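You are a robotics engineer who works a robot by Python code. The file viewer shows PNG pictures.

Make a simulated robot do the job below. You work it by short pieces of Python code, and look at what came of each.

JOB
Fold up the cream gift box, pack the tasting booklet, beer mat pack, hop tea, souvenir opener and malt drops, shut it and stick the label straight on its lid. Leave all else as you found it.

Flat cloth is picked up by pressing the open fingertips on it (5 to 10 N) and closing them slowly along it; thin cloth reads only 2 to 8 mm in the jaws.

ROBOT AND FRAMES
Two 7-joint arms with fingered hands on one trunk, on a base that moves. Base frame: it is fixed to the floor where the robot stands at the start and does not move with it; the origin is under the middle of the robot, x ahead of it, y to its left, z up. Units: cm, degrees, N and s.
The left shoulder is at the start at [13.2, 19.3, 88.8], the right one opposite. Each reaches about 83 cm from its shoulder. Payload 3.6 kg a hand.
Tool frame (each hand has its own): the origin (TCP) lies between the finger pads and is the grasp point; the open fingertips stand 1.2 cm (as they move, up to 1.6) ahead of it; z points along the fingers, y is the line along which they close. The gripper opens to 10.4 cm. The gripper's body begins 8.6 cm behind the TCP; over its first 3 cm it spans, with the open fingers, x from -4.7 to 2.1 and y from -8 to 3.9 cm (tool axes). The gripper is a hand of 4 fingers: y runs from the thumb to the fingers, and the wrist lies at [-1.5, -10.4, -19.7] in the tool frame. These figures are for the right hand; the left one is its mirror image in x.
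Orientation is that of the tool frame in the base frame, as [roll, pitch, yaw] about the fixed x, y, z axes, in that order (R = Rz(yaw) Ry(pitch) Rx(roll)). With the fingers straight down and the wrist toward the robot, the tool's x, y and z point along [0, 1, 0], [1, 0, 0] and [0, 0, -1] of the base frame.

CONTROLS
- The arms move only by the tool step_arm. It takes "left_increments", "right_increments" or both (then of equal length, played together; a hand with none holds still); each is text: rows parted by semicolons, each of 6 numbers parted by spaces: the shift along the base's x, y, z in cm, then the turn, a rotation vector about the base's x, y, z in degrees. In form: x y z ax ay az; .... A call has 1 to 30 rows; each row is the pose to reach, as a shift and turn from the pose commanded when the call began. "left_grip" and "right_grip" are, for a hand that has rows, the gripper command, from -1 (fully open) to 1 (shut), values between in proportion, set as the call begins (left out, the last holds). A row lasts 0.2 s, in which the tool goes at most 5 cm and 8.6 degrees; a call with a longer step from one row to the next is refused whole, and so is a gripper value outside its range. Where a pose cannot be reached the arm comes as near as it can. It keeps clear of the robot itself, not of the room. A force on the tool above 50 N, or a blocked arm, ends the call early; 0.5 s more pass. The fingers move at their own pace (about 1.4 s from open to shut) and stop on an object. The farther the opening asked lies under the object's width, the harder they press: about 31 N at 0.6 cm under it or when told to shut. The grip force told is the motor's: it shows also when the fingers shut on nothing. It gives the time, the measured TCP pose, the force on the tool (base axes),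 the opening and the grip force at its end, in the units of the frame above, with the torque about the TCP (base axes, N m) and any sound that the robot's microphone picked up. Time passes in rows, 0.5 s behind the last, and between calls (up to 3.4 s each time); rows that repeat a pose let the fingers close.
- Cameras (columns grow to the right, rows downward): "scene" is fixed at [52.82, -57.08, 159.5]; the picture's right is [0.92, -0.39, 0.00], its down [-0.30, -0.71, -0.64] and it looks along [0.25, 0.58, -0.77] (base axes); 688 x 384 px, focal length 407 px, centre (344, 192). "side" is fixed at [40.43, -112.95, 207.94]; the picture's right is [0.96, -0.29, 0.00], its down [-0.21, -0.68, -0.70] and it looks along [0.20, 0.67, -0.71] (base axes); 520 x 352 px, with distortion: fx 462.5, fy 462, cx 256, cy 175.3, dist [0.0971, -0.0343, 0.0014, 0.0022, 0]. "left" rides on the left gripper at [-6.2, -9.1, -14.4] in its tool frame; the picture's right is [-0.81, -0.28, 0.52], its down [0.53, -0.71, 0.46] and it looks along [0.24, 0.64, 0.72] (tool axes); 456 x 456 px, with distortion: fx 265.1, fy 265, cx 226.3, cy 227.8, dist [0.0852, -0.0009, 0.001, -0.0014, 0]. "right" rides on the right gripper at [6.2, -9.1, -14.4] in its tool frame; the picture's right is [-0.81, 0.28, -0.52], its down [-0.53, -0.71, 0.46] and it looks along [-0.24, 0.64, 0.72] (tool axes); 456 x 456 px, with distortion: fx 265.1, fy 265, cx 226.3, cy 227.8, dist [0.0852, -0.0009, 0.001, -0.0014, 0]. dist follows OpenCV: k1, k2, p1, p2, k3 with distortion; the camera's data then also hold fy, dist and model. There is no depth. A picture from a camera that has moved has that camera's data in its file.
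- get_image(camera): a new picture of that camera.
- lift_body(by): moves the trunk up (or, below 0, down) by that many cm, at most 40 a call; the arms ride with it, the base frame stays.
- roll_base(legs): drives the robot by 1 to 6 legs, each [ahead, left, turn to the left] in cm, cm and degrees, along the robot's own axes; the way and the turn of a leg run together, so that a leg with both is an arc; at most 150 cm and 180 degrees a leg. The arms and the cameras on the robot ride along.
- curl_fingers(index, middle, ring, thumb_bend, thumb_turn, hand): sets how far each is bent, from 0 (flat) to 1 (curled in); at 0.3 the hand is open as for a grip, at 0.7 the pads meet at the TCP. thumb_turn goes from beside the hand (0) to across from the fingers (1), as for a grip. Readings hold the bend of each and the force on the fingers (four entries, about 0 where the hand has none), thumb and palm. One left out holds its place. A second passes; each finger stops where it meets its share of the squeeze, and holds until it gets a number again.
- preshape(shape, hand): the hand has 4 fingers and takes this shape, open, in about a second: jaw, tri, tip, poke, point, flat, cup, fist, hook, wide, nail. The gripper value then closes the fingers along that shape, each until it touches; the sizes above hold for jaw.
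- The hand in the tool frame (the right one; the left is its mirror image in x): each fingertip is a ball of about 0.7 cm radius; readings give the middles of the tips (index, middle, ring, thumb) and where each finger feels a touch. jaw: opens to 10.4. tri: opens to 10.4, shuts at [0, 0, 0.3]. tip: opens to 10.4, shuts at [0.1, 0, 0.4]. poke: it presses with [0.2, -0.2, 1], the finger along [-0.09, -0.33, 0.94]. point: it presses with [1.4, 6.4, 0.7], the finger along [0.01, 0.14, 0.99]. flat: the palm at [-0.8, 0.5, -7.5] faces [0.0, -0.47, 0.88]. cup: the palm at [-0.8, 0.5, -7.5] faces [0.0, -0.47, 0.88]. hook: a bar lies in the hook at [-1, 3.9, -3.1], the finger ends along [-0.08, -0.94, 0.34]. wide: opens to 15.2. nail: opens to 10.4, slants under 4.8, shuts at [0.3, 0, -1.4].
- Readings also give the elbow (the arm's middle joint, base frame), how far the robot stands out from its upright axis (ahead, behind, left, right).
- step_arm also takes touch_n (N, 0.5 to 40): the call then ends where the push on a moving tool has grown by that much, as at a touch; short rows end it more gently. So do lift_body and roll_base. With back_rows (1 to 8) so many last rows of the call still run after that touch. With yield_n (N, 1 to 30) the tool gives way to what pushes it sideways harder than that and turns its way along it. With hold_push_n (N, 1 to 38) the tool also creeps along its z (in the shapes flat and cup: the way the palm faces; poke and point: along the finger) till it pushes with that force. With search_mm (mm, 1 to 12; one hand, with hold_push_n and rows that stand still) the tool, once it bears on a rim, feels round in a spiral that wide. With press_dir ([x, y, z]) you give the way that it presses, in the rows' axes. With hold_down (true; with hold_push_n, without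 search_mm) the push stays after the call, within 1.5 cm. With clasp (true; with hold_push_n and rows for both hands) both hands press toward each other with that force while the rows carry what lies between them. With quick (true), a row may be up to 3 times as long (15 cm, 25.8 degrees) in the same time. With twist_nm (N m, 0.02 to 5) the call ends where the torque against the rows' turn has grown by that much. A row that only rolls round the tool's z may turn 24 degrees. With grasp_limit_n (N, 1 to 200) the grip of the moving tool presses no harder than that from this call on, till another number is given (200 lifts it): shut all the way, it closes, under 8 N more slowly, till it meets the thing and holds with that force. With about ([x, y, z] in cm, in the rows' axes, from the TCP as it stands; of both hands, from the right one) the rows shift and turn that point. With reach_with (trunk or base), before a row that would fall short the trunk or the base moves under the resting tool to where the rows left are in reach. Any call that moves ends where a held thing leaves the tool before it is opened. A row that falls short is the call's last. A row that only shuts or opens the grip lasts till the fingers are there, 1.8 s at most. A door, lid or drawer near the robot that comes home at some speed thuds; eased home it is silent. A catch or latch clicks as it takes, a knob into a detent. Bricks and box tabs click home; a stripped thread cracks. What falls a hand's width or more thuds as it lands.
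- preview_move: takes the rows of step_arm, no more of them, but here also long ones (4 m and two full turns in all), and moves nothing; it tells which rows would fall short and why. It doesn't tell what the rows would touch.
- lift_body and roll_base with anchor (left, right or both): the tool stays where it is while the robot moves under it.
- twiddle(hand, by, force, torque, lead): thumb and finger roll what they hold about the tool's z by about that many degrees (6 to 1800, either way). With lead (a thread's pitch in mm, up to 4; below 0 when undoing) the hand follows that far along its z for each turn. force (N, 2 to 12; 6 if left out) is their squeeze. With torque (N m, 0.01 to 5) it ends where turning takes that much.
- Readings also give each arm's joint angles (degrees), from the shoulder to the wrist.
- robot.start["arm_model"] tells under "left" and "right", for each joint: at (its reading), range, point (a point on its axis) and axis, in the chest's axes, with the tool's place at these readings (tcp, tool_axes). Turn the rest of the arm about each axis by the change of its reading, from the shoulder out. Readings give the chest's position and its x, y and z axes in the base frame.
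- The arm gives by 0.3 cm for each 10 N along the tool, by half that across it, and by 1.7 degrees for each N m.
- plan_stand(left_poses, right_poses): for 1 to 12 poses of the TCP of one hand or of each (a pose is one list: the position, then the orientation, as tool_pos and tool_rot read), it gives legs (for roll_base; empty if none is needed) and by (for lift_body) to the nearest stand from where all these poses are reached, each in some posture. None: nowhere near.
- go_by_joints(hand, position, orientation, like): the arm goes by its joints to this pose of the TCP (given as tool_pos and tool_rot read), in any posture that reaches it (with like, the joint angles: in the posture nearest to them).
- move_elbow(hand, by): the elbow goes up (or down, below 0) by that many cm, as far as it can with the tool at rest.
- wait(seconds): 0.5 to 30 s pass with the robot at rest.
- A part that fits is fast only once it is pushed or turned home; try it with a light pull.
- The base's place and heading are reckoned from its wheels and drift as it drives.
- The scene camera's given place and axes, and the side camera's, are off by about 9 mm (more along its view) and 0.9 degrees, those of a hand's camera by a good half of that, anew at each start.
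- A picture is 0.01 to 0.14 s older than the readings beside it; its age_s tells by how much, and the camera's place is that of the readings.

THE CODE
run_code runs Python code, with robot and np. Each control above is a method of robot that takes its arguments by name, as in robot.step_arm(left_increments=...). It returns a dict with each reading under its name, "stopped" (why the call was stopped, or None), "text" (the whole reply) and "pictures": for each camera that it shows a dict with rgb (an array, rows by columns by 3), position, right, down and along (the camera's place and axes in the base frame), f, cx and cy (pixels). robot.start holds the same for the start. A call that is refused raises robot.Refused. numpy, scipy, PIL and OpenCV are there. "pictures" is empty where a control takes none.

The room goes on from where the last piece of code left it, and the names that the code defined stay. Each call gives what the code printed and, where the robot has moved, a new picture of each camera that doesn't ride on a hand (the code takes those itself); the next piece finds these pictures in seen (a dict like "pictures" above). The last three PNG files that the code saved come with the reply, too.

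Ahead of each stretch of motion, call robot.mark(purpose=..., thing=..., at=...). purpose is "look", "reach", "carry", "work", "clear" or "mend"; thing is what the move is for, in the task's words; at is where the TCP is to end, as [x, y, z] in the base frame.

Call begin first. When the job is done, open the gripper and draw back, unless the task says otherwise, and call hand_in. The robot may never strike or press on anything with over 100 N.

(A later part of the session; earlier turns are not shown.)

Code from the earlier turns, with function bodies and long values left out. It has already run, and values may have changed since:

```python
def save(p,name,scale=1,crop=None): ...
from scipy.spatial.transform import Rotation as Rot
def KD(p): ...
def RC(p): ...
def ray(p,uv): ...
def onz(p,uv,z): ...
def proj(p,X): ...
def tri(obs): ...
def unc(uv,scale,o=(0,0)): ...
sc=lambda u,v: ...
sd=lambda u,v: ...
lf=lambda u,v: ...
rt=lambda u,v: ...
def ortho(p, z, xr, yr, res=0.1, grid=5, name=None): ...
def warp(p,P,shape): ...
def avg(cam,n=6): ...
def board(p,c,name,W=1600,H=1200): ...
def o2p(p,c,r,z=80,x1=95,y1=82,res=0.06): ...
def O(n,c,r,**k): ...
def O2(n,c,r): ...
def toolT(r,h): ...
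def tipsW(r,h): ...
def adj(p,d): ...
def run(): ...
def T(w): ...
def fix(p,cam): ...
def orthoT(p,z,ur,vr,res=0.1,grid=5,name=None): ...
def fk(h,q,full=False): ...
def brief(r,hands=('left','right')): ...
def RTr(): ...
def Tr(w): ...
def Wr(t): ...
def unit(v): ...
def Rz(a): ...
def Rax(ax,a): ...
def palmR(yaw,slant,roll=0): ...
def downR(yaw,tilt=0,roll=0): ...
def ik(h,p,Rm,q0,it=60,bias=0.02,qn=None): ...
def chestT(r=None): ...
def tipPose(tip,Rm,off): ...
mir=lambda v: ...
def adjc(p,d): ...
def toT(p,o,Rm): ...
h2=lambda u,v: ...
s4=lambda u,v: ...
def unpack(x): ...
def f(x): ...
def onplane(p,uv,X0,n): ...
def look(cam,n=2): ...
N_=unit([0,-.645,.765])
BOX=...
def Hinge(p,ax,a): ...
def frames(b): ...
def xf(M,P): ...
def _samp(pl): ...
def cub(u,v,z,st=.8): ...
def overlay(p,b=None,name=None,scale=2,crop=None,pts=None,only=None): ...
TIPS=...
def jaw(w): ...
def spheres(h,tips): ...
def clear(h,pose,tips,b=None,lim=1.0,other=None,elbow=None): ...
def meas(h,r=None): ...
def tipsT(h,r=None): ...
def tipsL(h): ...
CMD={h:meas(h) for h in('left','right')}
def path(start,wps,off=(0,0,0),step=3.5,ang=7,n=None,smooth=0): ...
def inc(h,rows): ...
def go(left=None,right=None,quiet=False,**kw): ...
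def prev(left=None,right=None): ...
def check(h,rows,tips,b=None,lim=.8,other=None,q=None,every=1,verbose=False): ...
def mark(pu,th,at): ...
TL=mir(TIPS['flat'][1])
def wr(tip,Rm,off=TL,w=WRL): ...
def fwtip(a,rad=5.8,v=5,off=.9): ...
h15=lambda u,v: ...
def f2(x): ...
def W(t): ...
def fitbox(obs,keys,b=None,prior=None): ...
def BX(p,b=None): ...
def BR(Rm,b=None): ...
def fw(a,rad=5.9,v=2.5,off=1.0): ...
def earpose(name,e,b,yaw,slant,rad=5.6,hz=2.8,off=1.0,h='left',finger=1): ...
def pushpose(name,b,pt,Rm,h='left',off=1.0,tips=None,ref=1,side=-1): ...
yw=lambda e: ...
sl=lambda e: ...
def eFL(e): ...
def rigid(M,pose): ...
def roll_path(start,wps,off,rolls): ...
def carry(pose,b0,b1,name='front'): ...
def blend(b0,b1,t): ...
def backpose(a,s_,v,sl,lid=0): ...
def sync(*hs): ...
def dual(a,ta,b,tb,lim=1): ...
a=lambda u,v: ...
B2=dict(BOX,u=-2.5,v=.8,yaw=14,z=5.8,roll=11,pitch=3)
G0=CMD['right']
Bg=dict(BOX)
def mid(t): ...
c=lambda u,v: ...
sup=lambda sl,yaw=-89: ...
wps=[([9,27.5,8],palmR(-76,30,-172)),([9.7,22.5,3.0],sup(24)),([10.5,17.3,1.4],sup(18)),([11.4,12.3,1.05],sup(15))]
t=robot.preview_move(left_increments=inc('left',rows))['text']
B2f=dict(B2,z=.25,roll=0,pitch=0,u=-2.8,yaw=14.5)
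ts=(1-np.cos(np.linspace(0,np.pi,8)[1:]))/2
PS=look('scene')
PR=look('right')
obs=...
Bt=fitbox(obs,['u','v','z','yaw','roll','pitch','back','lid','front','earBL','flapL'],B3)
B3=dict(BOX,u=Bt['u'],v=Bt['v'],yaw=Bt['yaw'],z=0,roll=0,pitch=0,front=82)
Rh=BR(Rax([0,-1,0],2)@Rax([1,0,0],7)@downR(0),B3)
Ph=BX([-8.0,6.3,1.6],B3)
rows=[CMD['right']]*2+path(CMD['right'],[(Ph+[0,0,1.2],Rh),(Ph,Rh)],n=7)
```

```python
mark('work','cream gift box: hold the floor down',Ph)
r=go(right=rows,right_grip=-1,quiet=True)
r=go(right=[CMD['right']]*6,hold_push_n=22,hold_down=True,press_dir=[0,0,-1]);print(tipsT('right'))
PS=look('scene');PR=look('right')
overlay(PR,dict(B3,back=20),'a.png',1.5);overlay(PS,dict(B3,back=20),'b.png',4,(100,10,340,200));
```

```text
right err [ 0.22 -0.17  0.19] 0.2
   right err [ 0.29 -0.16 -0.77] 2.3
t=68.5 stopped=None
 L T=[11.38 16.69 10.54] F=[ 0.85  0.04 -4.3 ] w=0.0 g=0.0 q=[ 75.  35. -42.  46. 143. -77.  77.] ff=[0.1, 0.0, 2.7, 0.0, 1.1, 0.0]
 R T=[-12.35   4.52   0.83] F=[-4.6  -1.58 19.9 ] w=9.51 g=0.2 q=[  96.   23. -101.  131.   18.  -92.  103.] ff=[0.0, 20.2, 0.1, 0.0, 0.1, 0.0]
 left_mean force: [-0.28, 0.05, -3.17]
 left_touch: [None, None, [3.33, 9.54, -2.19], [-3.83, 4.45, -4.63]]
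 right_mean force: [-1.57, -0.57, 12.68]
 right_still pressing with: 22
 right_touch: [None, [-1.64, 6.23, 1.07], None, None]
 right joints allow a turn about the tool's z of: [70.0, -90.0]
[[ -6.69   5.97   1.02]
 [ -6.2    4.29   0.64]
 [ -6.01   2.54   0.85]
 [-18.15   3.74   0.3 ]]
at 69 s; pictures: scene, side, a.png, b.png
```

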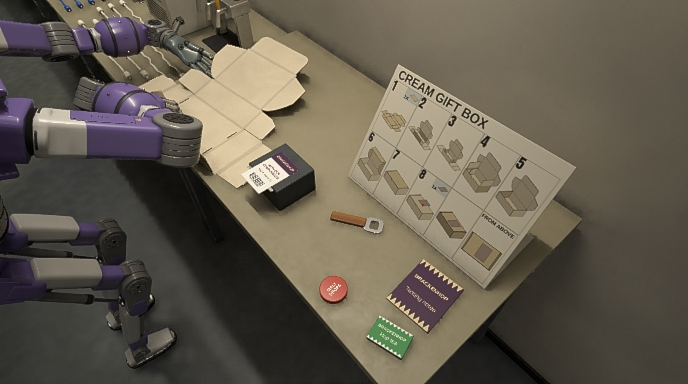

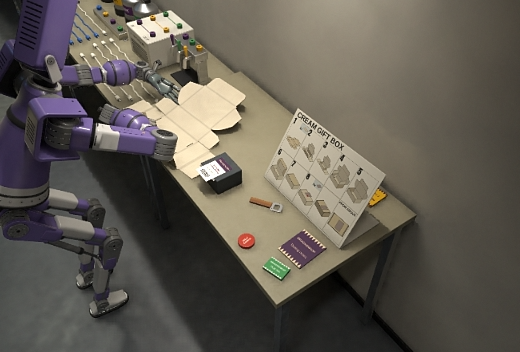

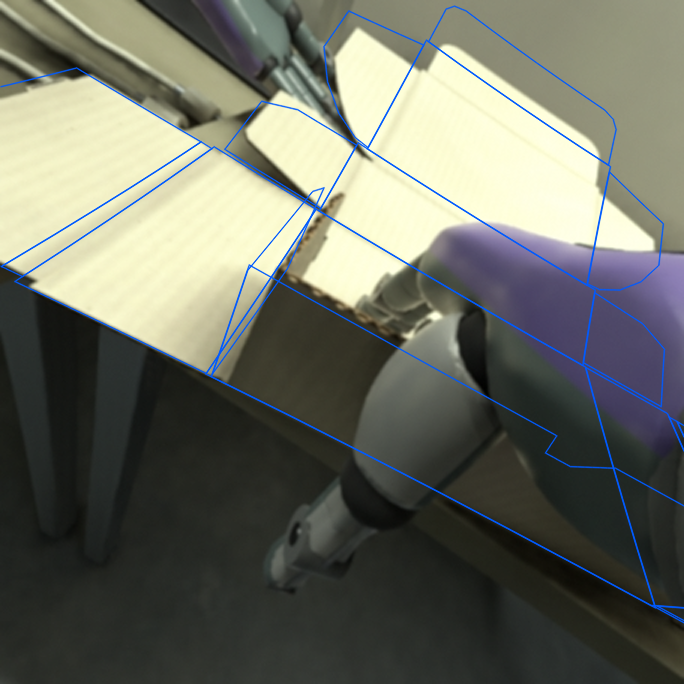

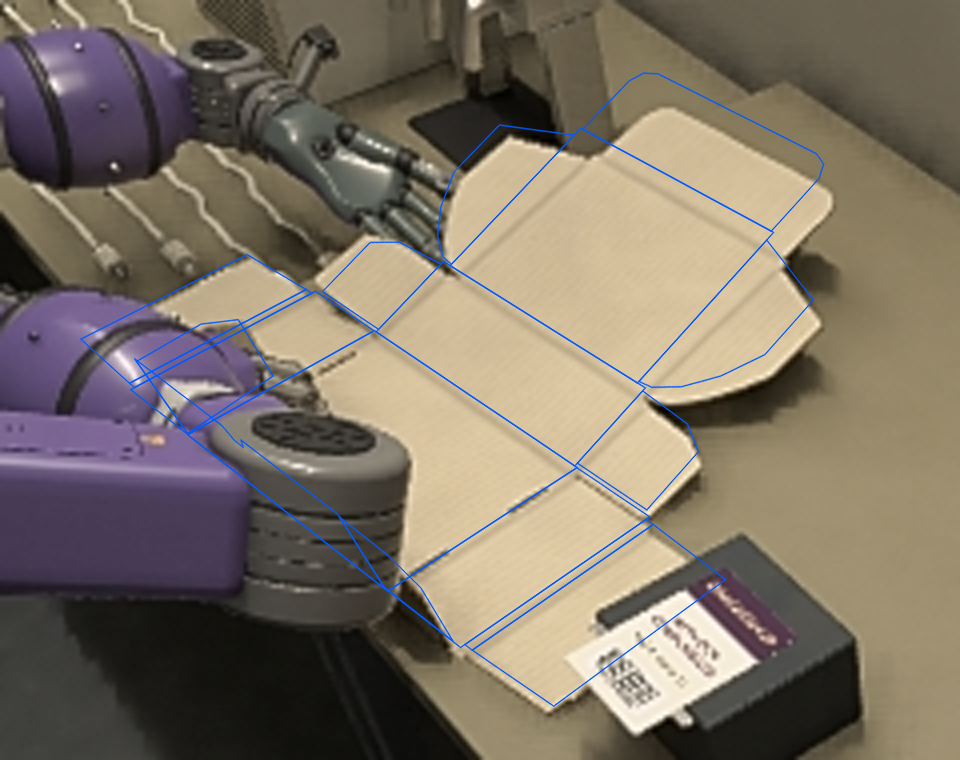

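```python
obs=[(PR,'front',(-15.7,11.8),h15(276,272)),(PR,'s2L',(7.3,28.2),h15(80,76)),(PR,'flapL',(28,17.9),h15(358,28)),(PR,'outL',(-8.1,19.8),h15(33,290)),(PR,'earBL',(8.4,19.2),h15(246,135)),(PR,'lid',(31.2,10.9),h15(424,70)),
(PS,'flapL',(28,17.9),c(510,136)),(PS,'lid',(31.2,10.9),c(595,157)),(PS,'lid',(31.2,-10.9),c(784,259)),(PS,'flapR',(28,-17.9),c(821,323)),(PS,'base',(8.2,-12),c(575,475)),(PS,'base',(4.23,11.4),c(338,363)),(PS,'s2L',(7.3,28.2),c(249,261)),(PS,'s2R',(-7.3,-28.2),c(549,713)),(PS,'lid',(15.9,-11),c(646,399)),(PS,'base',(4.23,-11.4),c(529,501))]
BOX.update(fitbox(obs,['u','v','yaw','back','lid','front','earBL','flapL'],dict(B3,back=15)))
Mi=np.linalg.inv(frames(BOX)['back']);print(xf(Mi,tipsT('left')))
BOX.update(lid=0,earBL=0,flapL=0)
def backpose(a,s_,v,sl,lag,yw=0):
    b=dict(BOX,back=a);Rm=BR(Rax([0,-1,0],a-lag)@palmR(-90+yw,sl,180))
    return pushpose('back',b,(8.13+s_,v),Rm,ref=2)
aa=np.arange(20,133,7.)
I=lambda a_,x,y:float(np.interp(a_,x,y))
arc=[backpose(a_,I(a_,[20,60,132],[7.4,6.9,6.5]),I(a_,[20,60],[9.8,9.0]),I(a_,[20,50,80,110],[13,0,-6,-10]),I(a_,[20,50],[16,12]),I(a_,[20,50,80,120],[4,8,6,0])) for a_ in aa]
check('left',arc,TIPS['flat'],[dict(BOX,back=a_) for a_ in aa],lim=.25,other=(meas('right'),tipsL('right')),verbose=True)
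print([round(np.degrees(Rot.from_matrix(a_[1]@b_[1].T).magnitude()),1) for a_,b_ in zip(arc,[CMD['left']]+arc)],arc[0][0]-CMD['left'][0])
print(clear('right',meas('right'),tipsL('right'),dict(BOX,back=132),lim=3))
```

```text
{'u': -4.0, 'v': -1.2, 'yaw': 7.6, 'back': 12.6, 'lid': 3.4, 'front': 85.7, 'earBL': 15.8, 'flapL': 10.1} res [-0.4 -0.2  7.   0.9 -0.6 -0.3 -0.8  1.5 -1.3 -0.5  0.2 -0.   0.   0.1  0.8 -0.9  0.8  0.1  1.1  0.8  1.3 -0.   0.6  0.1  0.8 -0.5  1.1  1.   0.4  0.   0.3
 -0.3]
[[19.21 12.39 -1.15]
 [16.99 11.26 -1.24]
 [14.69 11.98 -0.47]
 [22.08 16.79  0.2 ]]
    0 [11.7 15.  10.6] {'back': ('ring', -0.3), 'lid': ('ring', 0.0), 'flapL': ('th', -0.8), 'earBL': ('ringP', -0.8)}  [ 76.  31. -42.  41. 143. -79.  71.]
    1 [10.  15.2 11.4] {'back': ('ring', -0.2), 'lid': ('ring', 0.1), 'flapL': ('th', -0.8), 'earBL': ('ringP', -0.8)}  [ 72.  32. -38.  46. 145. -79.  63.]
    2 [ 8.3 15.3 12. ] {'back': ('ring', -0.1), 'lid': ('ring', 0.2), 'flapL': ('th', -0.4), 'earBL': ('palm', -1.0)}  [ 70.  32. -35.  48. 147. -80.  55.]
    3 [ 6.5 15.4 12.2] {'back': ('ring', -0.0), 'flapL': ('th', -0.2), 'earBL': ('palm', -1.2)}  [ 68.  31. -33.  47. 147. -84.  46.]
    4 [ 4.8 15.5 12.3] {'back': ('ring', 0.1), 'flapL': ('th', 0.1), 'earBL': ('palm', -0.8)}  [ 68.  29. -31.  45. 148. -89.  37.]
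    5 [ 3.3 15.4 12.3] {'back': ('ring', 0.2), 'earBL': ('palm', -0.4)}  [ 68.  29. -31.  43. 147. -93.  30.]
    6 [ 1.9 15.3 12.2] {'back': ('ring', 0.2), 'earBL': ('palm', -0.3)}  [ 69.  28. -31.  43. 146. -96.  23.]
    7 [ 0.6 15.3 12. ] {'earBL': ('palm', -0.0)}  [ 69.  28. -31.  43. 144. -99.  17.]
    8 [-0.7 15.2 11.7] {'earBL': ('palm', 0.2)}  [  69.   28.  -31.   43.  142. -101.   11.]
    9 [-2.  15.2 11.3] {}  [  69.   29.  -31.   45.  140. -102.    5.]
    10 [-3.2 15.1 10.8] {}  [  69.   30.  -31.   48.  138. -103.   -0.]
    11 [-4.4 15.  10.1] {}  [  68.   31.  -31.   52.  136. -102.   -5.]
    12 [-5.4 14.9  9.4] {}  [  67.   33.  -30.   57.  133. -101.  -10.]
    13 [-6.4 14.8  8.5] {}  [ 65.  35. -30.  61. 131. -99. -15.]
    14 [-7.4 14.6  7.5] {}  [ 62.  37. -29.  67. 128. -96. -19.]
    15 [-8.2 14.5  6.3] {}  [ 60.  38. -28.  72. 126. -94. -24.]
    16 [-8.9 14.4  5. ] {}  [ 57.  39. -27.  76. 124. -91. -30.]
[np.float64(4.8), np.float64(8.8), np.float64(8.8), np.float64(8.8), np.float64(8.9), np.float64(7.7), np.float64(7.3), np.float64(7.3), np.float64(7.3), np.float64(7.3), np.float64(7.2), np.float64(7.2), np.float64(7.2), np.float64(7.1), np.float64(7.1), np.float64(7.0), np.float64(7.0)] [ 0.18 -1.84  0.08]
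{'base': ('mid', -0.0), 'front': ('palm', 0.9), 'lid': ('palm', 2.3), 'tuck': ('wrist', 2.6), 'table': ('mid', 0.2)}
at 69 s; pictures: none, as the robot has not moved
```

```python
def bp(a_): return backpose(a_,I(a_,[18,60,132],[6.7,6.7,6.4]),I(a_,[18,45,90],[11.3,10.2,9.7]),I(a_,[18,55,80,110],[13,0,-6,-10]),I(a_,[18,50],[15,12]),I(a_,[18,50,80,120],[5,6,6,0]))
aa=np.arange(19,92,6.)
arc=[bp(a_) for a_ in aa]
mark('work','cream gift box: fold up the back wall',arc[-1][0])
r=go(arc+[arc[-1]]*2);print(tipsT('left'))
PS=look('scene');PR=look('right')
overlay(PR,dict(BOX,back=88),'a.png',1.5);overlay(PS,dict(BOX,back=88),'b.png',3,(80,0,340,200));
```

```text
left err [ 0.16 -0.09  0.12] 1.0
t=72.2 stopped=None
 L T=[-3.32 15.69 10.64] F=[2.9  0.86 0.2 ] w=0.0 g=0.0 q=[  68.   30.  -27.   49.  135. -104.   -0.] ff=[0.0, 0.0, 2.8, 0.0, 0.3, 0.0]
 R T=[-12.3    4.49   0.76] F=[-2.18 -2.56 21.8 ] w=9.5 g=0.1 q=[  96.   23. -102.  131.   17.  -92.  103.] ff=[0.0, 21.3, 0.0, 0.1, 0.1, 0.0]
 left_mean force: [2.6, 2.65, -0.17]
 left_touch: [None, None, [3.13, 9.36, -1.97], None]
 right_mean force: [-2.01, -3.54, 21.97]
 right_still pressing with: 22
 right_touch: [None, [-1.56, 6.24, 1.14], None, None]
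 left joints allow a turn about the tool's z of: [30.0, -80.0]
[[ 4.98 10.21 11.01]
 [ 4.93  8.95  8.86]
 [ 4.25  9.62  6.66]
 [ 4.56 14.91 13.46]]
at 72 s; pictures: scene, side, a.png, b.png
```

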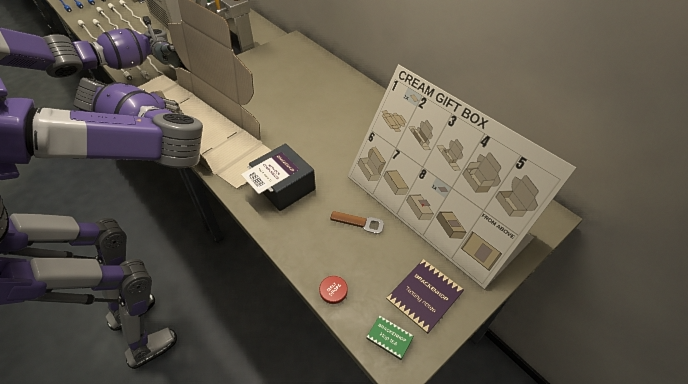

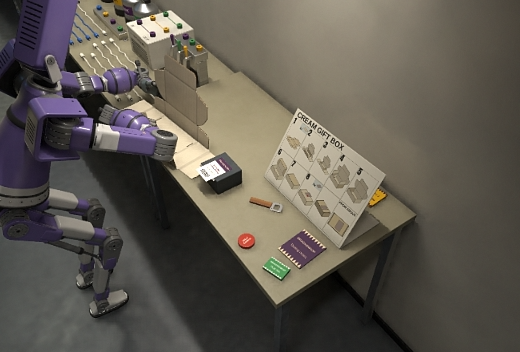

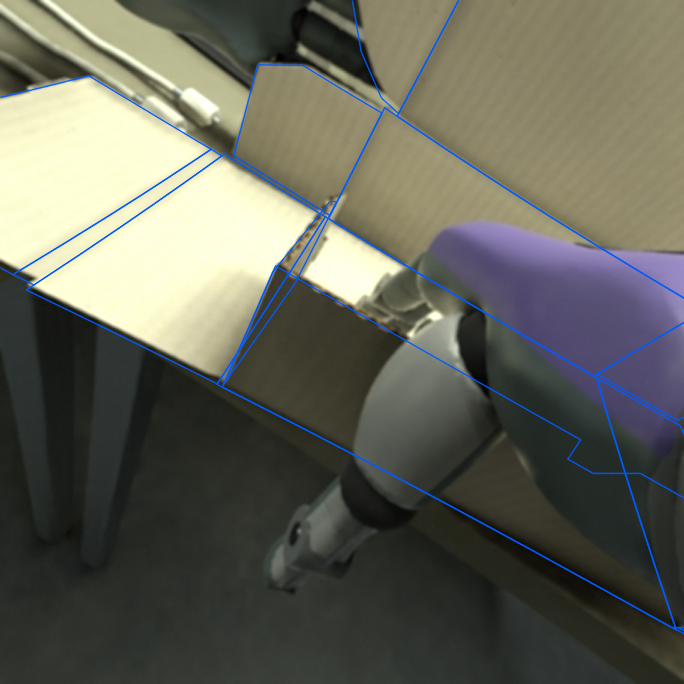

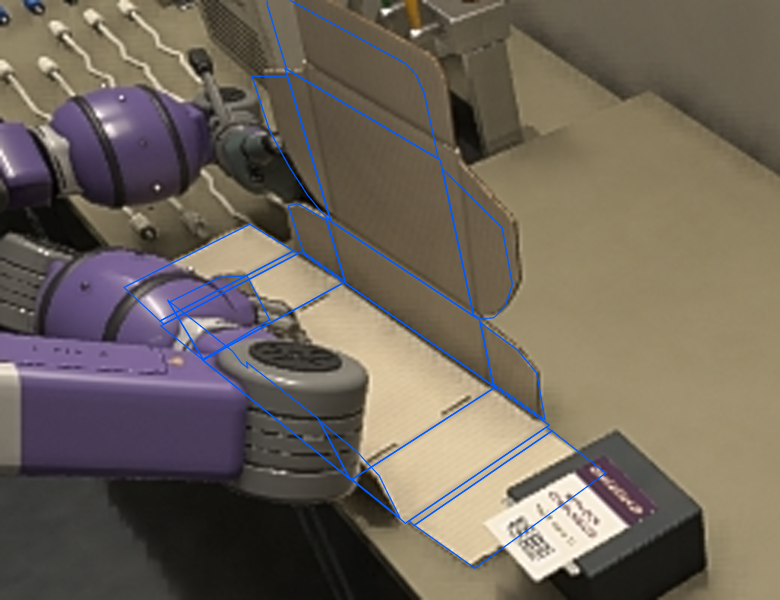

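```python
arc=[bp(a_) for a_ in(97,104,111,118,124,130,135,135,135)]
r=go(arc);print(tipsT('left'))
PS=look('scene');overlay(PS,dict(BOX,back=132),'a.png',3,(80,0,340,200));
arc=[bp(a_) for a_ in(128,121,114,107,100,93,86,80)]
mark('clear','cream gift box: back wall',arc[-1][0])
r=go(arc)
PS=look('scene');PR=look('right')
overlay(PR,dict(BOX,back=88),'b.png',1.5);overlay(PS,dict(BOX,back=88),'c.png',3,(80,0,340,200));
```

```text
left err [-0.07 -0.1   0.22] 0.7
t=76.5 stopped=None
 L T=[-9.23 14.98  4.59] F=[0.82 0.26 3.  ] w=9.61 g=0.1 q=[ 55.  39. -23.  77. 121. -92. -32.] ff=[0.0, 0.0, 2.7, 0.0, 0.1, 0.0]
 R T=[-12.31   4.49   0.8 ] F=[-2.31 -2.31 22.2 ] w=9.52 g=0.1 q=[  96.   23. -101.  131.   18.  -92.  103.] ff=[0.0, 22.1, 0.0, 0.1, 0.1, 0.0]
 left_mean force: [1.54, 1.03, 2.64]
 left_touch: [None, None, [3.33, 9.49, -1.95], None]
 right_mean force: [-1.24, -2.91, 21.67]
 right_still pressing with: 22
 right_touch: [None, [-1.51, 6.16, 1.11], None, None]
 left joints allow a turn about the tool's z of: [40.0, -190.0]
[[-3.04  8.72  9.46]
 [-1.54  7.71  7.59]
 [-0.7   8.99  5.66]
 [-5.46 13.07 11.77]]
   left err [-0.03 -0.13  0.04] 0.4
t=79.4 stopped=None
 L T=[-1.64 15.9  11.32] F=[-0.76  0.24  0.7 ] w=9.61 g=0.1 q=[  69.   28.  -26.   43.  137. -104.    8.] ff=[0.0, 0.1, 0.1, 0.0, 0.0, 0.0]
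 R T=[-12.31   4.5    0.76] F=[-2.19 -1.93 21.1 ] w=9.5 g=0.0 q=[  96.   23. -101.  131.   18.  -92.  103.] ff=[0.0, 21.3, 0.1, 0.0, 0.0, 0.0]
 right_still pressing with: 22
 right_touch: [None, [-1.58, 6.22, 1.11], None, None]
 left joints allow a turn about the tool's z of: [30.0, -60.0]
at 80 s; pictures: scene, side, a.png, b.png, c.png
```

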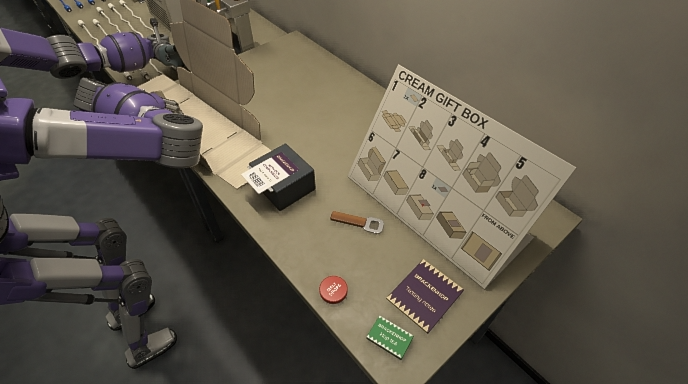

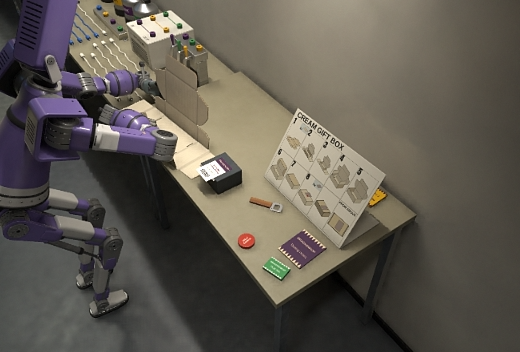

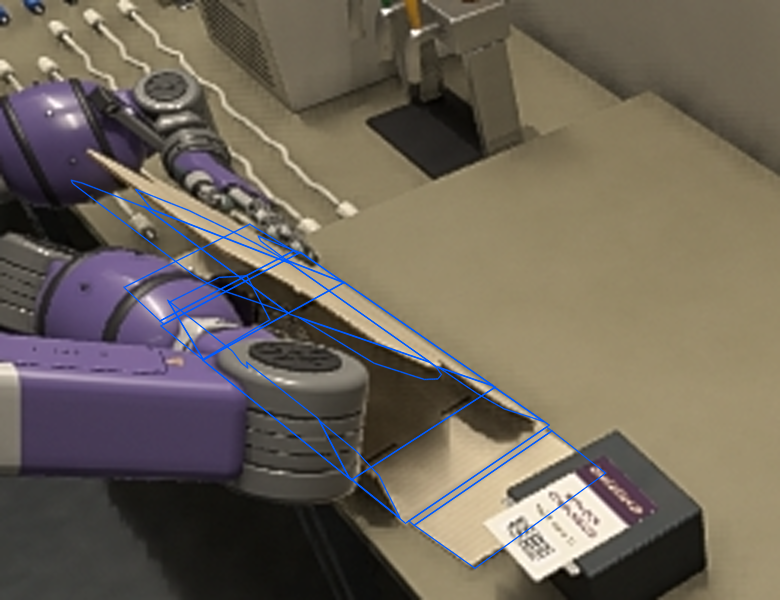

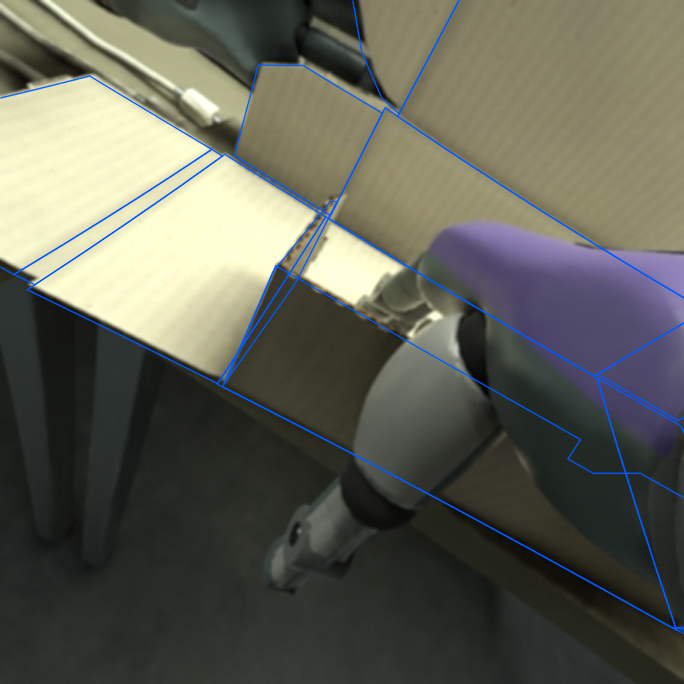

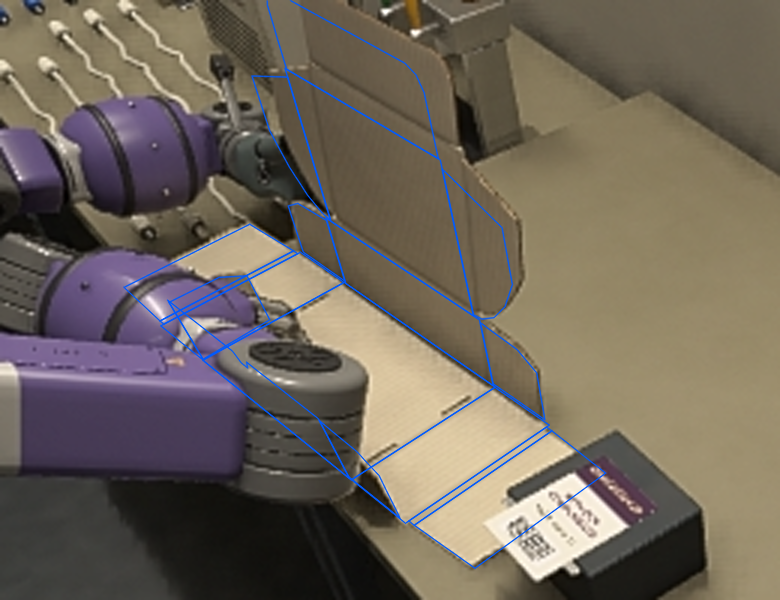

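```python
BOX.update(back=88,lid=-8,front=85)
yw=lambda e:np.interp(e,[-8,132],[-98,-55]);sl=lambda e:np.interp(e,[-8,132],[42,46])
def eBL(e): return pushpose('earBL',dict(BOX,earBL=e),(8.13+2.9,11.8+5.5),BR(palmR(yw(e),sl(e))),ref=np.interp(e,[30,90],[0,1]))
es=[-10,2,14,26,38,50,62,74,86,98,109,119,126,130,130]
arc=[eBL(e) for e in es]
rows=path(CMD['left'],[(BX([12,17,8]),BR(palmR(-90,15,88))),(BX([12.8,18.5,5]),BR(palmR(-95,33,35))),(arc[0][0]+arc[0][1]@TL,arc[0][1])],off=TL,ang=8,smooth=1)
print(CMD['left'][1]@N_,BR(palmR(-90,15,88))@N_,len(rows))
q=check('left',rows,TIPS['flat'],lim=.5)
q=check('left',arc,TIPS['flat'],[dict(BOX,earBL=max(e,0)) for e in es],q=q,lim=.25,other=(meas('right'),tipsL('right')))
```

```text
[-0.93 -0.02  0.36] [ 0.99  0.14 -0.03] 32
    1 [-0.7 16.7 13.1] {'earBL': ('palm', 0.5)}  
    2 [-0.1 17.1 13.8] {'earBL': ('ringP', 0.2)}  
    3 [ 0.7 17.5 14.5] {'back': ('ring', 0.4), 'earBL': ('ringP', -0.1)}  
    4 [ 1.5 17.9 15.1] {'back': ('ring', 0.3), 'flapL': ('ring', 0.4), 'earBL': ('ringP', -0.3)}  
    5 [ 2.4 18.3 15.5] {'back': ('ring', 0.3), 'flapL': ('ring', 0.3), 'earBL': ('ringP', -0.4)}  
    6 [ 3.3 18.7 15.9] {'back': ('ring', 0.5), 'flapL': ('ring', 0.2), 'earBL': ('ringP', -0.2)}  
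    7 [ 4.3 19.2 16.1] {'flapL': ('ring', 0.1), 'earBL': ('ringP', 0.2)}  
    8 [ 5.3 19.6 16.1] {'flapL': ('ring', 0.1)}  
    9 [ 6.3 20.1 16. ] {'flapL': ('ring', 0.1)}  
    10 [ 7.3 20.5 15.8] {'flapL': ('ring', 0.2)}  
    11 [ 8.2 21.  15.5] {'flapL': ('ring', 0.3)}  
    12 [ 9.1 21.5 15. ] {'flapL': ('ring', 0.5)}  
    21 [12.2 25.8  7. ] {} IK 1.3 [ 95.  58. -85.  65. 164. -57. 172.]
    22 [11.8 26.3  6.1] {} IK 3.5 [ 95.  58. -87.  64. 164. -57. 172.]
    23 [11.4 26.8  5.2] {} IK 5.6 [ 95.  58. -89.  62. 164. -58. 172.]
    24 [10.9 27.3  4.4] {} IK 7.8 [ 96.  57. -91.  60. 164. -59. 172.]
    25 [10.4 27.8  3.6] {} IK 10.1 [ 96.  56. -93.  57. 164. -61. 172.]
    26 [ 9.8 28.2  3. ] {} IK 11.3 [ 97.  30. -97.   2. 164. -97. 172.]
    27 [ 9.  28.3  2.4] {} IK 13.5 [ 96.  30. -99.   2. 164. -97. 172.]
    28 [ 8.  28.   1.9] {} IK 16.0 [ 95.  31. -99.   2. 164. -97. 172.]
    29 [ 6.9 27.6  1.5] {} IK 18.5 [ 93.  31. -99.   2. 164. -97. 172.]
    30 [ 5.9 27.1  1.2] {} IK 21.0 [  92.   31. -100.    2.  164.  -98.  172.]
    31 [ 4.9 26.5  1. ] {} IK 23.7 [  91.   31. -100.    2.  164.  -98.  172.]
    0 [ 4.9 26.5  1. ] {} IK 23.7 [  91.   31. -100.    2.  164.  -98.  172.]
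    1 [ 3.3 26.7  1.1] {} IK 24.4 [  89.   32.  -97.    2.  164. -100.  172.]
    2 [ 1.5 26.6  1.2] {} IK 25.3 [  86.   33.  -94.    2.  164. -101.  172.]
    3 [-0.3 26.3  1.3] {} IK 26.3 [  83.   34.  -89.    2.  164. -101.  172.]
    4 [-2.1 25.8  1.4] {} IK 27.4 [  80.   34.  -85.    2.  164. -103.  172.]
    5 [-4.  25.1  1.6] {} IK 29.8 [  80.   38.  -87.    2.  164. -111.  172.]
    6 [-5.8 24.1  1.8] {} IK 31.0 [  76.   37.  -81.    2.  164. -112.  172.]
    7 [-7.4 22.7  2. ] {} IK 32.2 [  71.   36.  -74.    2.  164. -112.  172.]
    8 [-8.8 21.   2.1] {} IK 33.6 [  65.   34.  -66.    2.  164. -112.  172.]
    9 [-9.5 19.2  2.2] {} IK 34.7 [  61.   31.  -58.    2.  164. -110.  172.]
    10 [-9.8 17.8  2.3] {'earFL': ('th', 0.1)} IK 35.4 [  57.   27.  -51.    2.  164. -107.  172.]
    11 [-9.8 16.5  2.3] {'earFL': ('th', -0.5)} IK 35.1 [  54.   24.  -62.    2.  164. -106.  172.]
    12 [-9.8 15.6  2.4] {'earFL': ('th', -0.8), 'other': ('th', 'idxP', 1.3)} IK 36.5 [  53.   21.  -41.    2.  164. -103.  172.]
    13 [-9.7 15.2  2.4] {'earFL': ('th', -0.7), 'other': ('th', 'idxP', 0.7)} IK 36.8 [  52.   19.  -39.    2.  164. -103.  172.]
    14 [-9.7 15.2  2.4] {'earFL': ('th', -0.7), 'other': ('th', 'idxP', 0.7)} IK 36.7 [  52.   19.  -39.    2.  164. -102.  172.]
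at 80 s; pictures: none, as the robot has not moved
```

```python
rows=path(CMD['left'],[(BX([12,17,7.5]),BR(palmR(-90,15,-88))),(BX([12.8,18.5,4.8]),BR(palmR(-95,33,-35))),(arc[0][0]+arc[0][1]@TL,arc[0][1])],off=TL,ang=8,smooth=1)
q=check('left',rows,TIPS['flat'],lim=.4)
q=check('left',arc,TIPS['flat'],[dict(BOX,earBL=max(e,0)) for e in es],q=q,lim=.25,other=(meas('right'),tipsL('right')));print(len(rows),len(arc))
def ok(left=None,right=None):
    n=max(len(left or[]),len(right or[]))
    t=robot.preview_move(**{h+'_increments':inc(h,rw+[rw[-1]]*(n-len(rw))) for h,rw in(('left',left),('right',right)) if rw})['text']
    if 'every row is in reach' in t:return True
    print(t[:500]);return False
if len(rows+arc)<=30 and ok(rows+arc):
    mark('work','cream gift box: fold in the left back ear',arc[-1][0])
    r=go(rows+arc)
    overlay(look('right'),dict(BOX,earBL=129),'a.png',1.5,only=['back','earBL']);overlay(look('scene'),dict(BOX,earBL=129),'b.png',4,(120,30,300,170),only=['back','earBL']);
```

```text
16 [ 4.9 26.5  1. ] {}  [ 80.  41. -38.  65.  89. -91. -79.]
    10 [-9.8 17.8  2.3] {'earFL': ('th', 0.1)}  
    11 [-9.8 16.5  2.3] {'earFL': ('th', -0.5)}  
    12 [-9.8 15.6  2.4] {'earFL': ('th', -0.8), 'other': ('th', 'idxP', 1.3)}  
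    13 [-9.7 15.2  2.4] {'earFL': ('th', -0.7), 'other': ('th', 'idxP', 0.7)}  
    14 [-9.7 15.2  2.4] {'earFL': ('th', -0.7), 'other': ('th', 'idxP', 0.7)}  [ 54.  54. -35. 130.  57. -75.   6.]
17 15
at 80 s; pictures: none, as the robot has not moved
```

```python
yw=lambda e:np.interp(e,[-8,132],[-100,-58]);sl=lambda e:np.interp(e,[-8,132],[38,46]);rl=lambda e:np.interp(e,[-8,132],[-45,-38])
def eBL(e): return pushpose('earBL',dict(BOX,earBL=e),(8.13+3.1,11.8+5.5),BR(palmR(yw(e),sl(e),rl(e))),ref=np.interp(e,[30,90],[.7,1]))
arc=[eBL(e) for e in es]
rows=path(CMD['left'],[(BX([11.8,16,7.5]),BR(palmR(-93,15,-80))),(arc[0][0]+arc[0][1]@TL+[.5,.5,0],arc[0][1])],off=TL,ang=8,smooth=1)
q=check('left',rows,TIPS['flat'],lim=.4)
q=check('left',arc,TIPS['flat'],[dict(BOX,earBL=max(e,0)) for e in es],q=q,lim=.25,other=(meas('right'),tipsL('right')));print(len(rows),len(arc))
for e,p in zip(es[::3],arc[::3]):print(e,xf(np.linalg.inv(frames(dict(BOX,earBL=e))['earBL']),p[0]+np.array([mir(t) for t in TIPS['flat'][:3]])@p[1].T).ravel())
```

```text
10 [-0.  26.   2.8] {}  [  83.   40.  -39.   55.   97. -101.  -44.]
    11 [-12.3  12.8   4.2] {'other': ('th', 'idxP', 1.7)}  
    12 [-12.   11.8   4.2] {'other': ('th', 'idxP', 1.4)}  
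    13 [-11.9  11.3   4.2] {'other': ('th', 'idxP', 1.4)}  
    14 [-11.9  11.3   4.2] {'other': ('th', 'idxP', 1.4)}  [ 56.  56. -36. 128.  69. -70.  36.]
11 15
-10 [12.35 17.21 -1.   10.75 17.34 -2.78  9.98 19.04 -4.07]
26 [12.32 17.76 -1.   10.76 17.1  -2.7  10.07 18.05 -4.64]
62 [12.53 18.45 -1.   11.02 17.11 -2.29 10.41 17.1  -4.48]
98 [12.7  19.1  -1.   11.23 17.3  -1.61 10.7  16.31 -3.58]
126 [12.67 19.22 -1.02 11.23 17.3  -1.   10.76 15.67 -2.51]
at 80 s; pictures: none, as the robot has not moved
```

```python
def eBL(e): return pushpose('earBL',dict(BOX,earBL=e),(8.13+3.3,11.8+5.4),BR(palmR(yw(e),sl(e),rl(e))),ref=np.interp(e,[60,126],[.3,.8]))
arc=[eBL(e) for e in es]
rows=path(CMD['left'],[(BX([11.8,16,7.5]),BR(palmR(-93,15,-80))),(arc[0][0]+arc[0][1]@TL+[.5,.5,0],arc[0][1])],off=TL,ang=8,smooth=1)
q=check('left',rows,TIPS['flat'],lim=.3)
q=check('left',arc,TIPS['flat'],[dict(BOX,earBL=max(e,0)) for e in es],q=q,lim=.25)
if ok(rows+arc):
    mark('work','cream gift box: fold in the left back ear',arc[-1][0])
    r=go(rows+arc)
    overlay(look('right'),dict(BOX,earBL=129),'a.png',1.5,only=['back','earBL']);overlay(look('scene'),dict(BOX,earBL=129),'b.png',4,(120,30,300,170),only=['back','earBL']);
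```

```text
10 [-0.1 26.   2.4] {}  [  83.   40.  -39.   55.   96. -100.  -45.]
    14 [-11.5  11.6   4.1] {}  [ 56.  56. -36. 127.  70. -69.  35.]
   left err [ 0.02 -0.01 -0.06] 0.4
t=87.3 stopped=None
 L T=[-11.53  11.61   4.06] F=[0.55 1.4  1.  ] w=9.61 g=0.0 q=[ 56.  57. -37. 128.  69. -69.  36.] ff=[0.0, 1.0, 0.0, 0.0, 0.0, 0.0]
 R T=[-12.3    4.52   0.73] F=[-1.05 -1.66 21.9 ] w=9.47 g=0.0 q=[  96.   23. -102.  131.   17.  -92.  103.] ff=[0.1, 21.5, 0.1, 0.0, 0.0, 0.1]
 left_touch: [None, [0.72, 11.38, -1.81], None, None]
 right_still pressing with: 22
 right_touch: [None, [-1.43, 6.17, 1.14], None, None]
 left joints allow a turn about the tool's z of: [200.0, -130.0]
at 88 s; pictures: scene, side, a.png, b.png
```

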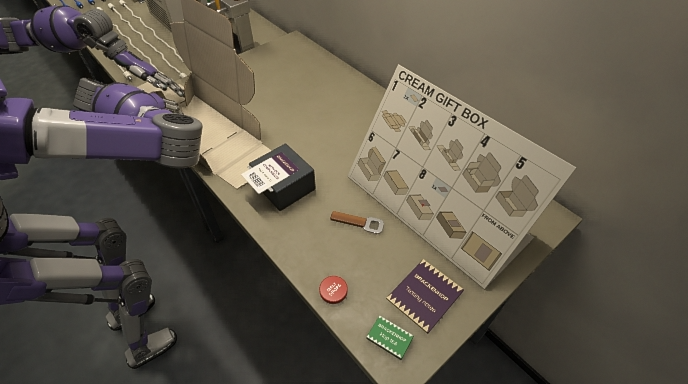

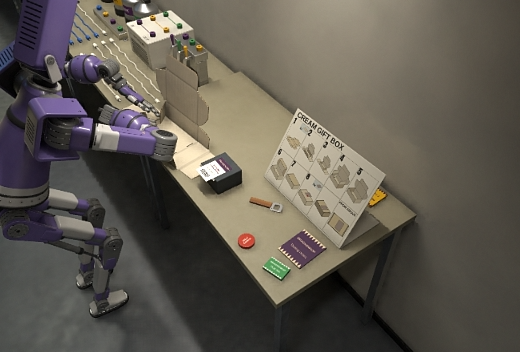

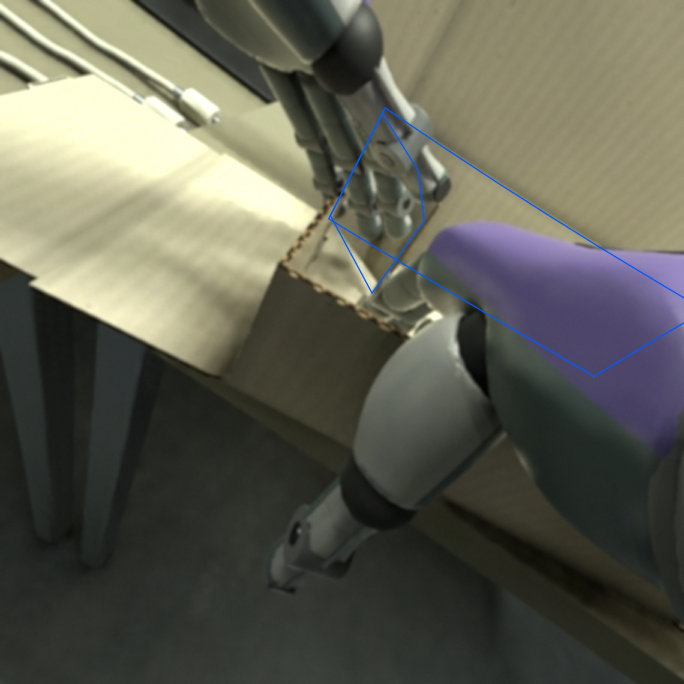

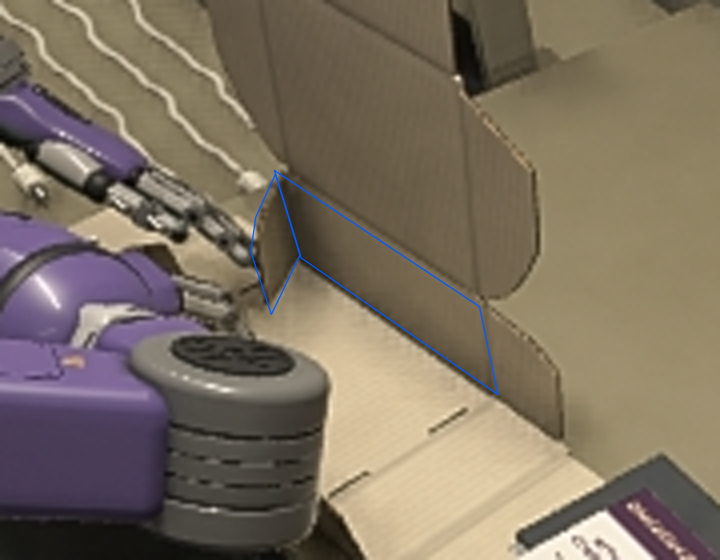

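```python
BOX.update(earBL=88)
Rs=BR(palmR(-80,15))
backo=[eBL(e) for e in(116,102)];Rb=eBL(102)[1]
rowsL=backo+path(backo[-1],[(BX([2,15,3.6]),Rb),(BX([1,24,4]),BR(palmR(-76,27,-12))),(BX([0.3,30.3,1.8]),Rs),(BX([0.3,30.3,-1.15]),Rs)],off=TL,step=2.6,ang=7,smooth=1)
rowsL+=path(rowsL[-1],[(BX([0.3,26.6,-1.15]),Rs)],off=TL,step=1.3)
q=check('left',rowsL,TIPS['flat'],lim=.5)
CMD['right']=meas('right');p,Rm=CMD['right'];dv=BR(np.eye(3))@np.array([0.3,-8.3,0])
rowsR=[CMD['right']]*3+path(CMD['right'],[(p+[0,0,3.2],None),(p+dv+[0,0,3.2],None),(p+dv+[0,0,1.6],None)],step=1.8,smooth=1)
rowsR+=path(rowsR[-1],[(p+dv,None)],n=3)
check('right',rowsR[-1:],TIPS['open'],lim=.5);print(len(rowsL),len(rowsR));print(ok(rowsL,rowsR))
```

```text
0 [-11.9  13.6   4. ] {'earBL': ('mid', -0.7)}  
    1 [-11.9  15.8   3.7] {'earBL': ('idx', -0.6)}  
    14 [-11.1  34.2  -7.1] {'s2L': ('mid', 0.3)}  
    15 [-10.9  33.   -7.1] {'s2L': ('mid', -0.1)}  [  28.   64.  -19.   79.  136.  -65. -106.]
    0 [-10.9  -3.7   0.7] {'base': ('mid', 0.0), 'table': ('mid', 0.3)}  [  99.   41. -104.  138.   16.  -82.   99.]
16 14
True
at 90 s; pictures: scene, side
```

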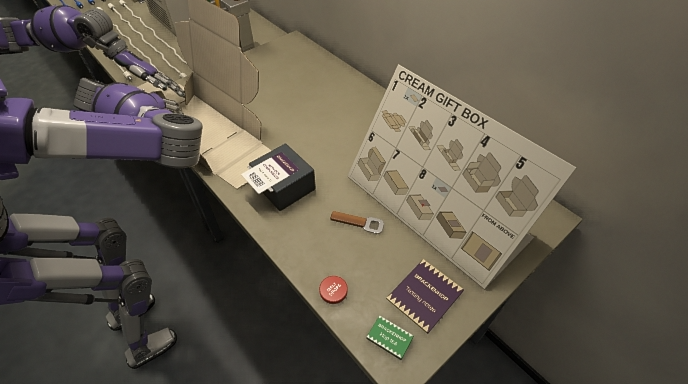

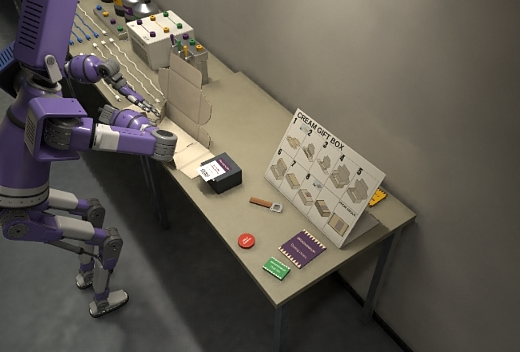

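```python
print(tipsL('left'))
t=tipsL('left');TIPS['flat']=np.array([t[0],TIPS['flat'][1]+(t[0]-TIPS['flat'][0]+t[2]-TIPS['flat'][2])/2,t[2],t[3]]);print(TIPS['flat'])
TL=mir(TIPS['flat'][1]);TR_=TIPS['flat'][1].copy()
rowsL=backo+path(backo[-1],[(BX([2,15,3.6]),Rb),(BX([1,24,4]),BR(palmR(-76,27,-12))),(BX([0.3,30.3,1.8]),Rs),(BX([0.3,30.2,-1.15]),Rs)],off=TL,step=2.6,ang=7,smooth=1)
mark('reach','cream gift box: left side panel',rowsL[-1][0])
r=go(rowsL,rowsR);print(tipsT('left'),tipsT('right'))
PR=look('right');PL=look('left');overlay(PR,BOX,'a.png',1.5);overlay(PL,BOX,'b.png',2,(100,60,456,330));
```

```text
[[ 1.18  9.67 -2.5 ]
 [-1.09 10.51 -1.87]
 [-3.11  9.7  -2.36]
 [ 4.07  5.69 -4.7 ]]
[[ 1.18  9.67 -2.5 ]
 [-1.02 10.53 -2.07]
 [-3.11  9.7  -2.36]
 [ 4.07  5.69 -4.7 ]]
   left err [-0.02 -0.07  0.23] 0.3
   right err [-0.2   0.01 -0.08] 0.2
t=93.2 stopped=None
 L T=[-11.36  36.59  -7.27] F=[0.31 0.32 0.5 ] w=9.61 g=0.1 q=[  30.   65.  -20.   71.  138.  -72. -110.] ff=[0.1, 0.0, 0.1, 0.0, 0.0, 0.0]
 R T=[-11.1   -3.65   0.65] F=[-7.02 -2.28 23.3 ] w=9.36 g=0.1 q=[  96.   42. -102.  138.   16.  -82.   98.] ff=[0.0, 23.2, 0.1, 0.1, 0.0, 0.1]
 right_touch: [None, [-1.6, 6.1, 1.03], None, None]
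 left joints allow a turn about the tool's z of: [90.0, -80.0]
 right joints allow a turn about the tool's z of: [80.0, -70.0]
[[-10.14  28.94  -0.86]
 [ -7.65  28.58  -1.  ]
 [ -6.02  30.16  -0.99]
 [-14.27  32.39  -0.57]] [[ -5.44  -2.19   0.89]
 [ -5.11  -3.86   0.83]
 [ -4.75  -5.62   0.73]
 [-16.89  -4.45   0.06]]
at 93 s; pictures: scene, side, a.png, b.png
```

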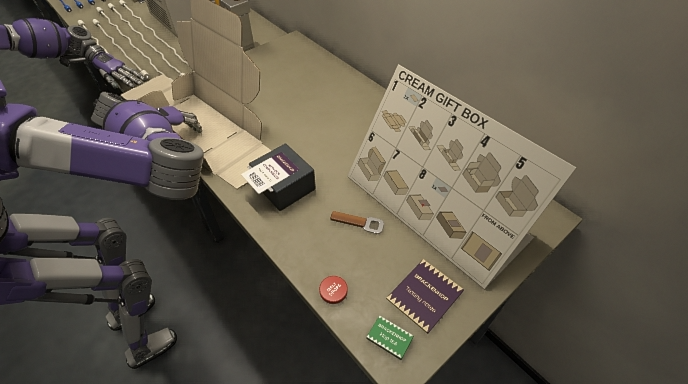

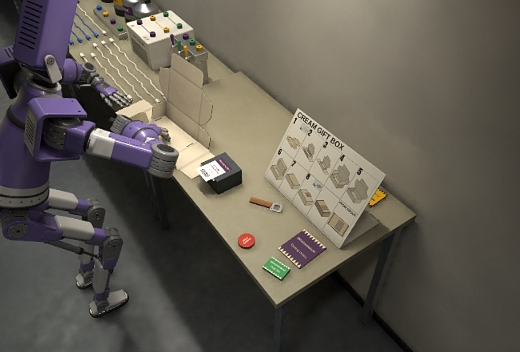

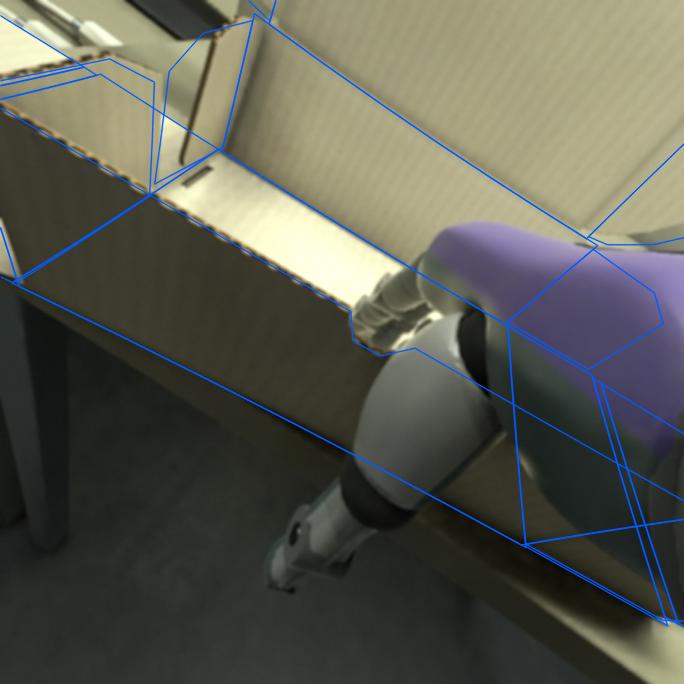

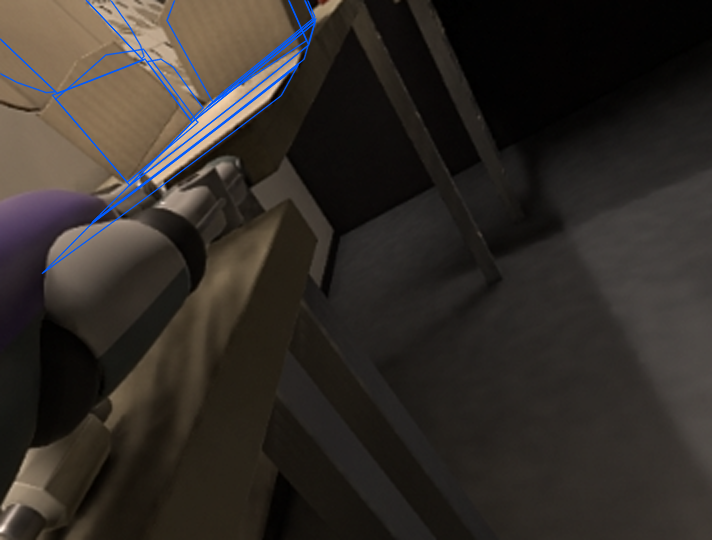

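```python
PS=look('scene',3);save(PS,'a.png',8,(120,50,230,150));save(PR,'b.png',5,(40,0,220,150))
obs=[(PR,'earBL',(8.4,19.2),h15(183,163)),(PR,'earBL',(13.9,19.2),h15(214,33)),(PR,'back',(15.8,-11.8),h15(590,245)),(PR,'back',(15.6,11.8),h15(250,18)),(PR,'base',(4.23,11.45),h15(197,177))]
b=fitbox(obs,['back','earBL'])
```

```text
{'back': 74.3, 'earBL': 95.4} res [-2.  -0.4  0.3  4.6 -1.3 -6.7  9.5  1.5 -0.  -1.2]
at 96 s; pictures: a.png, b.png
```

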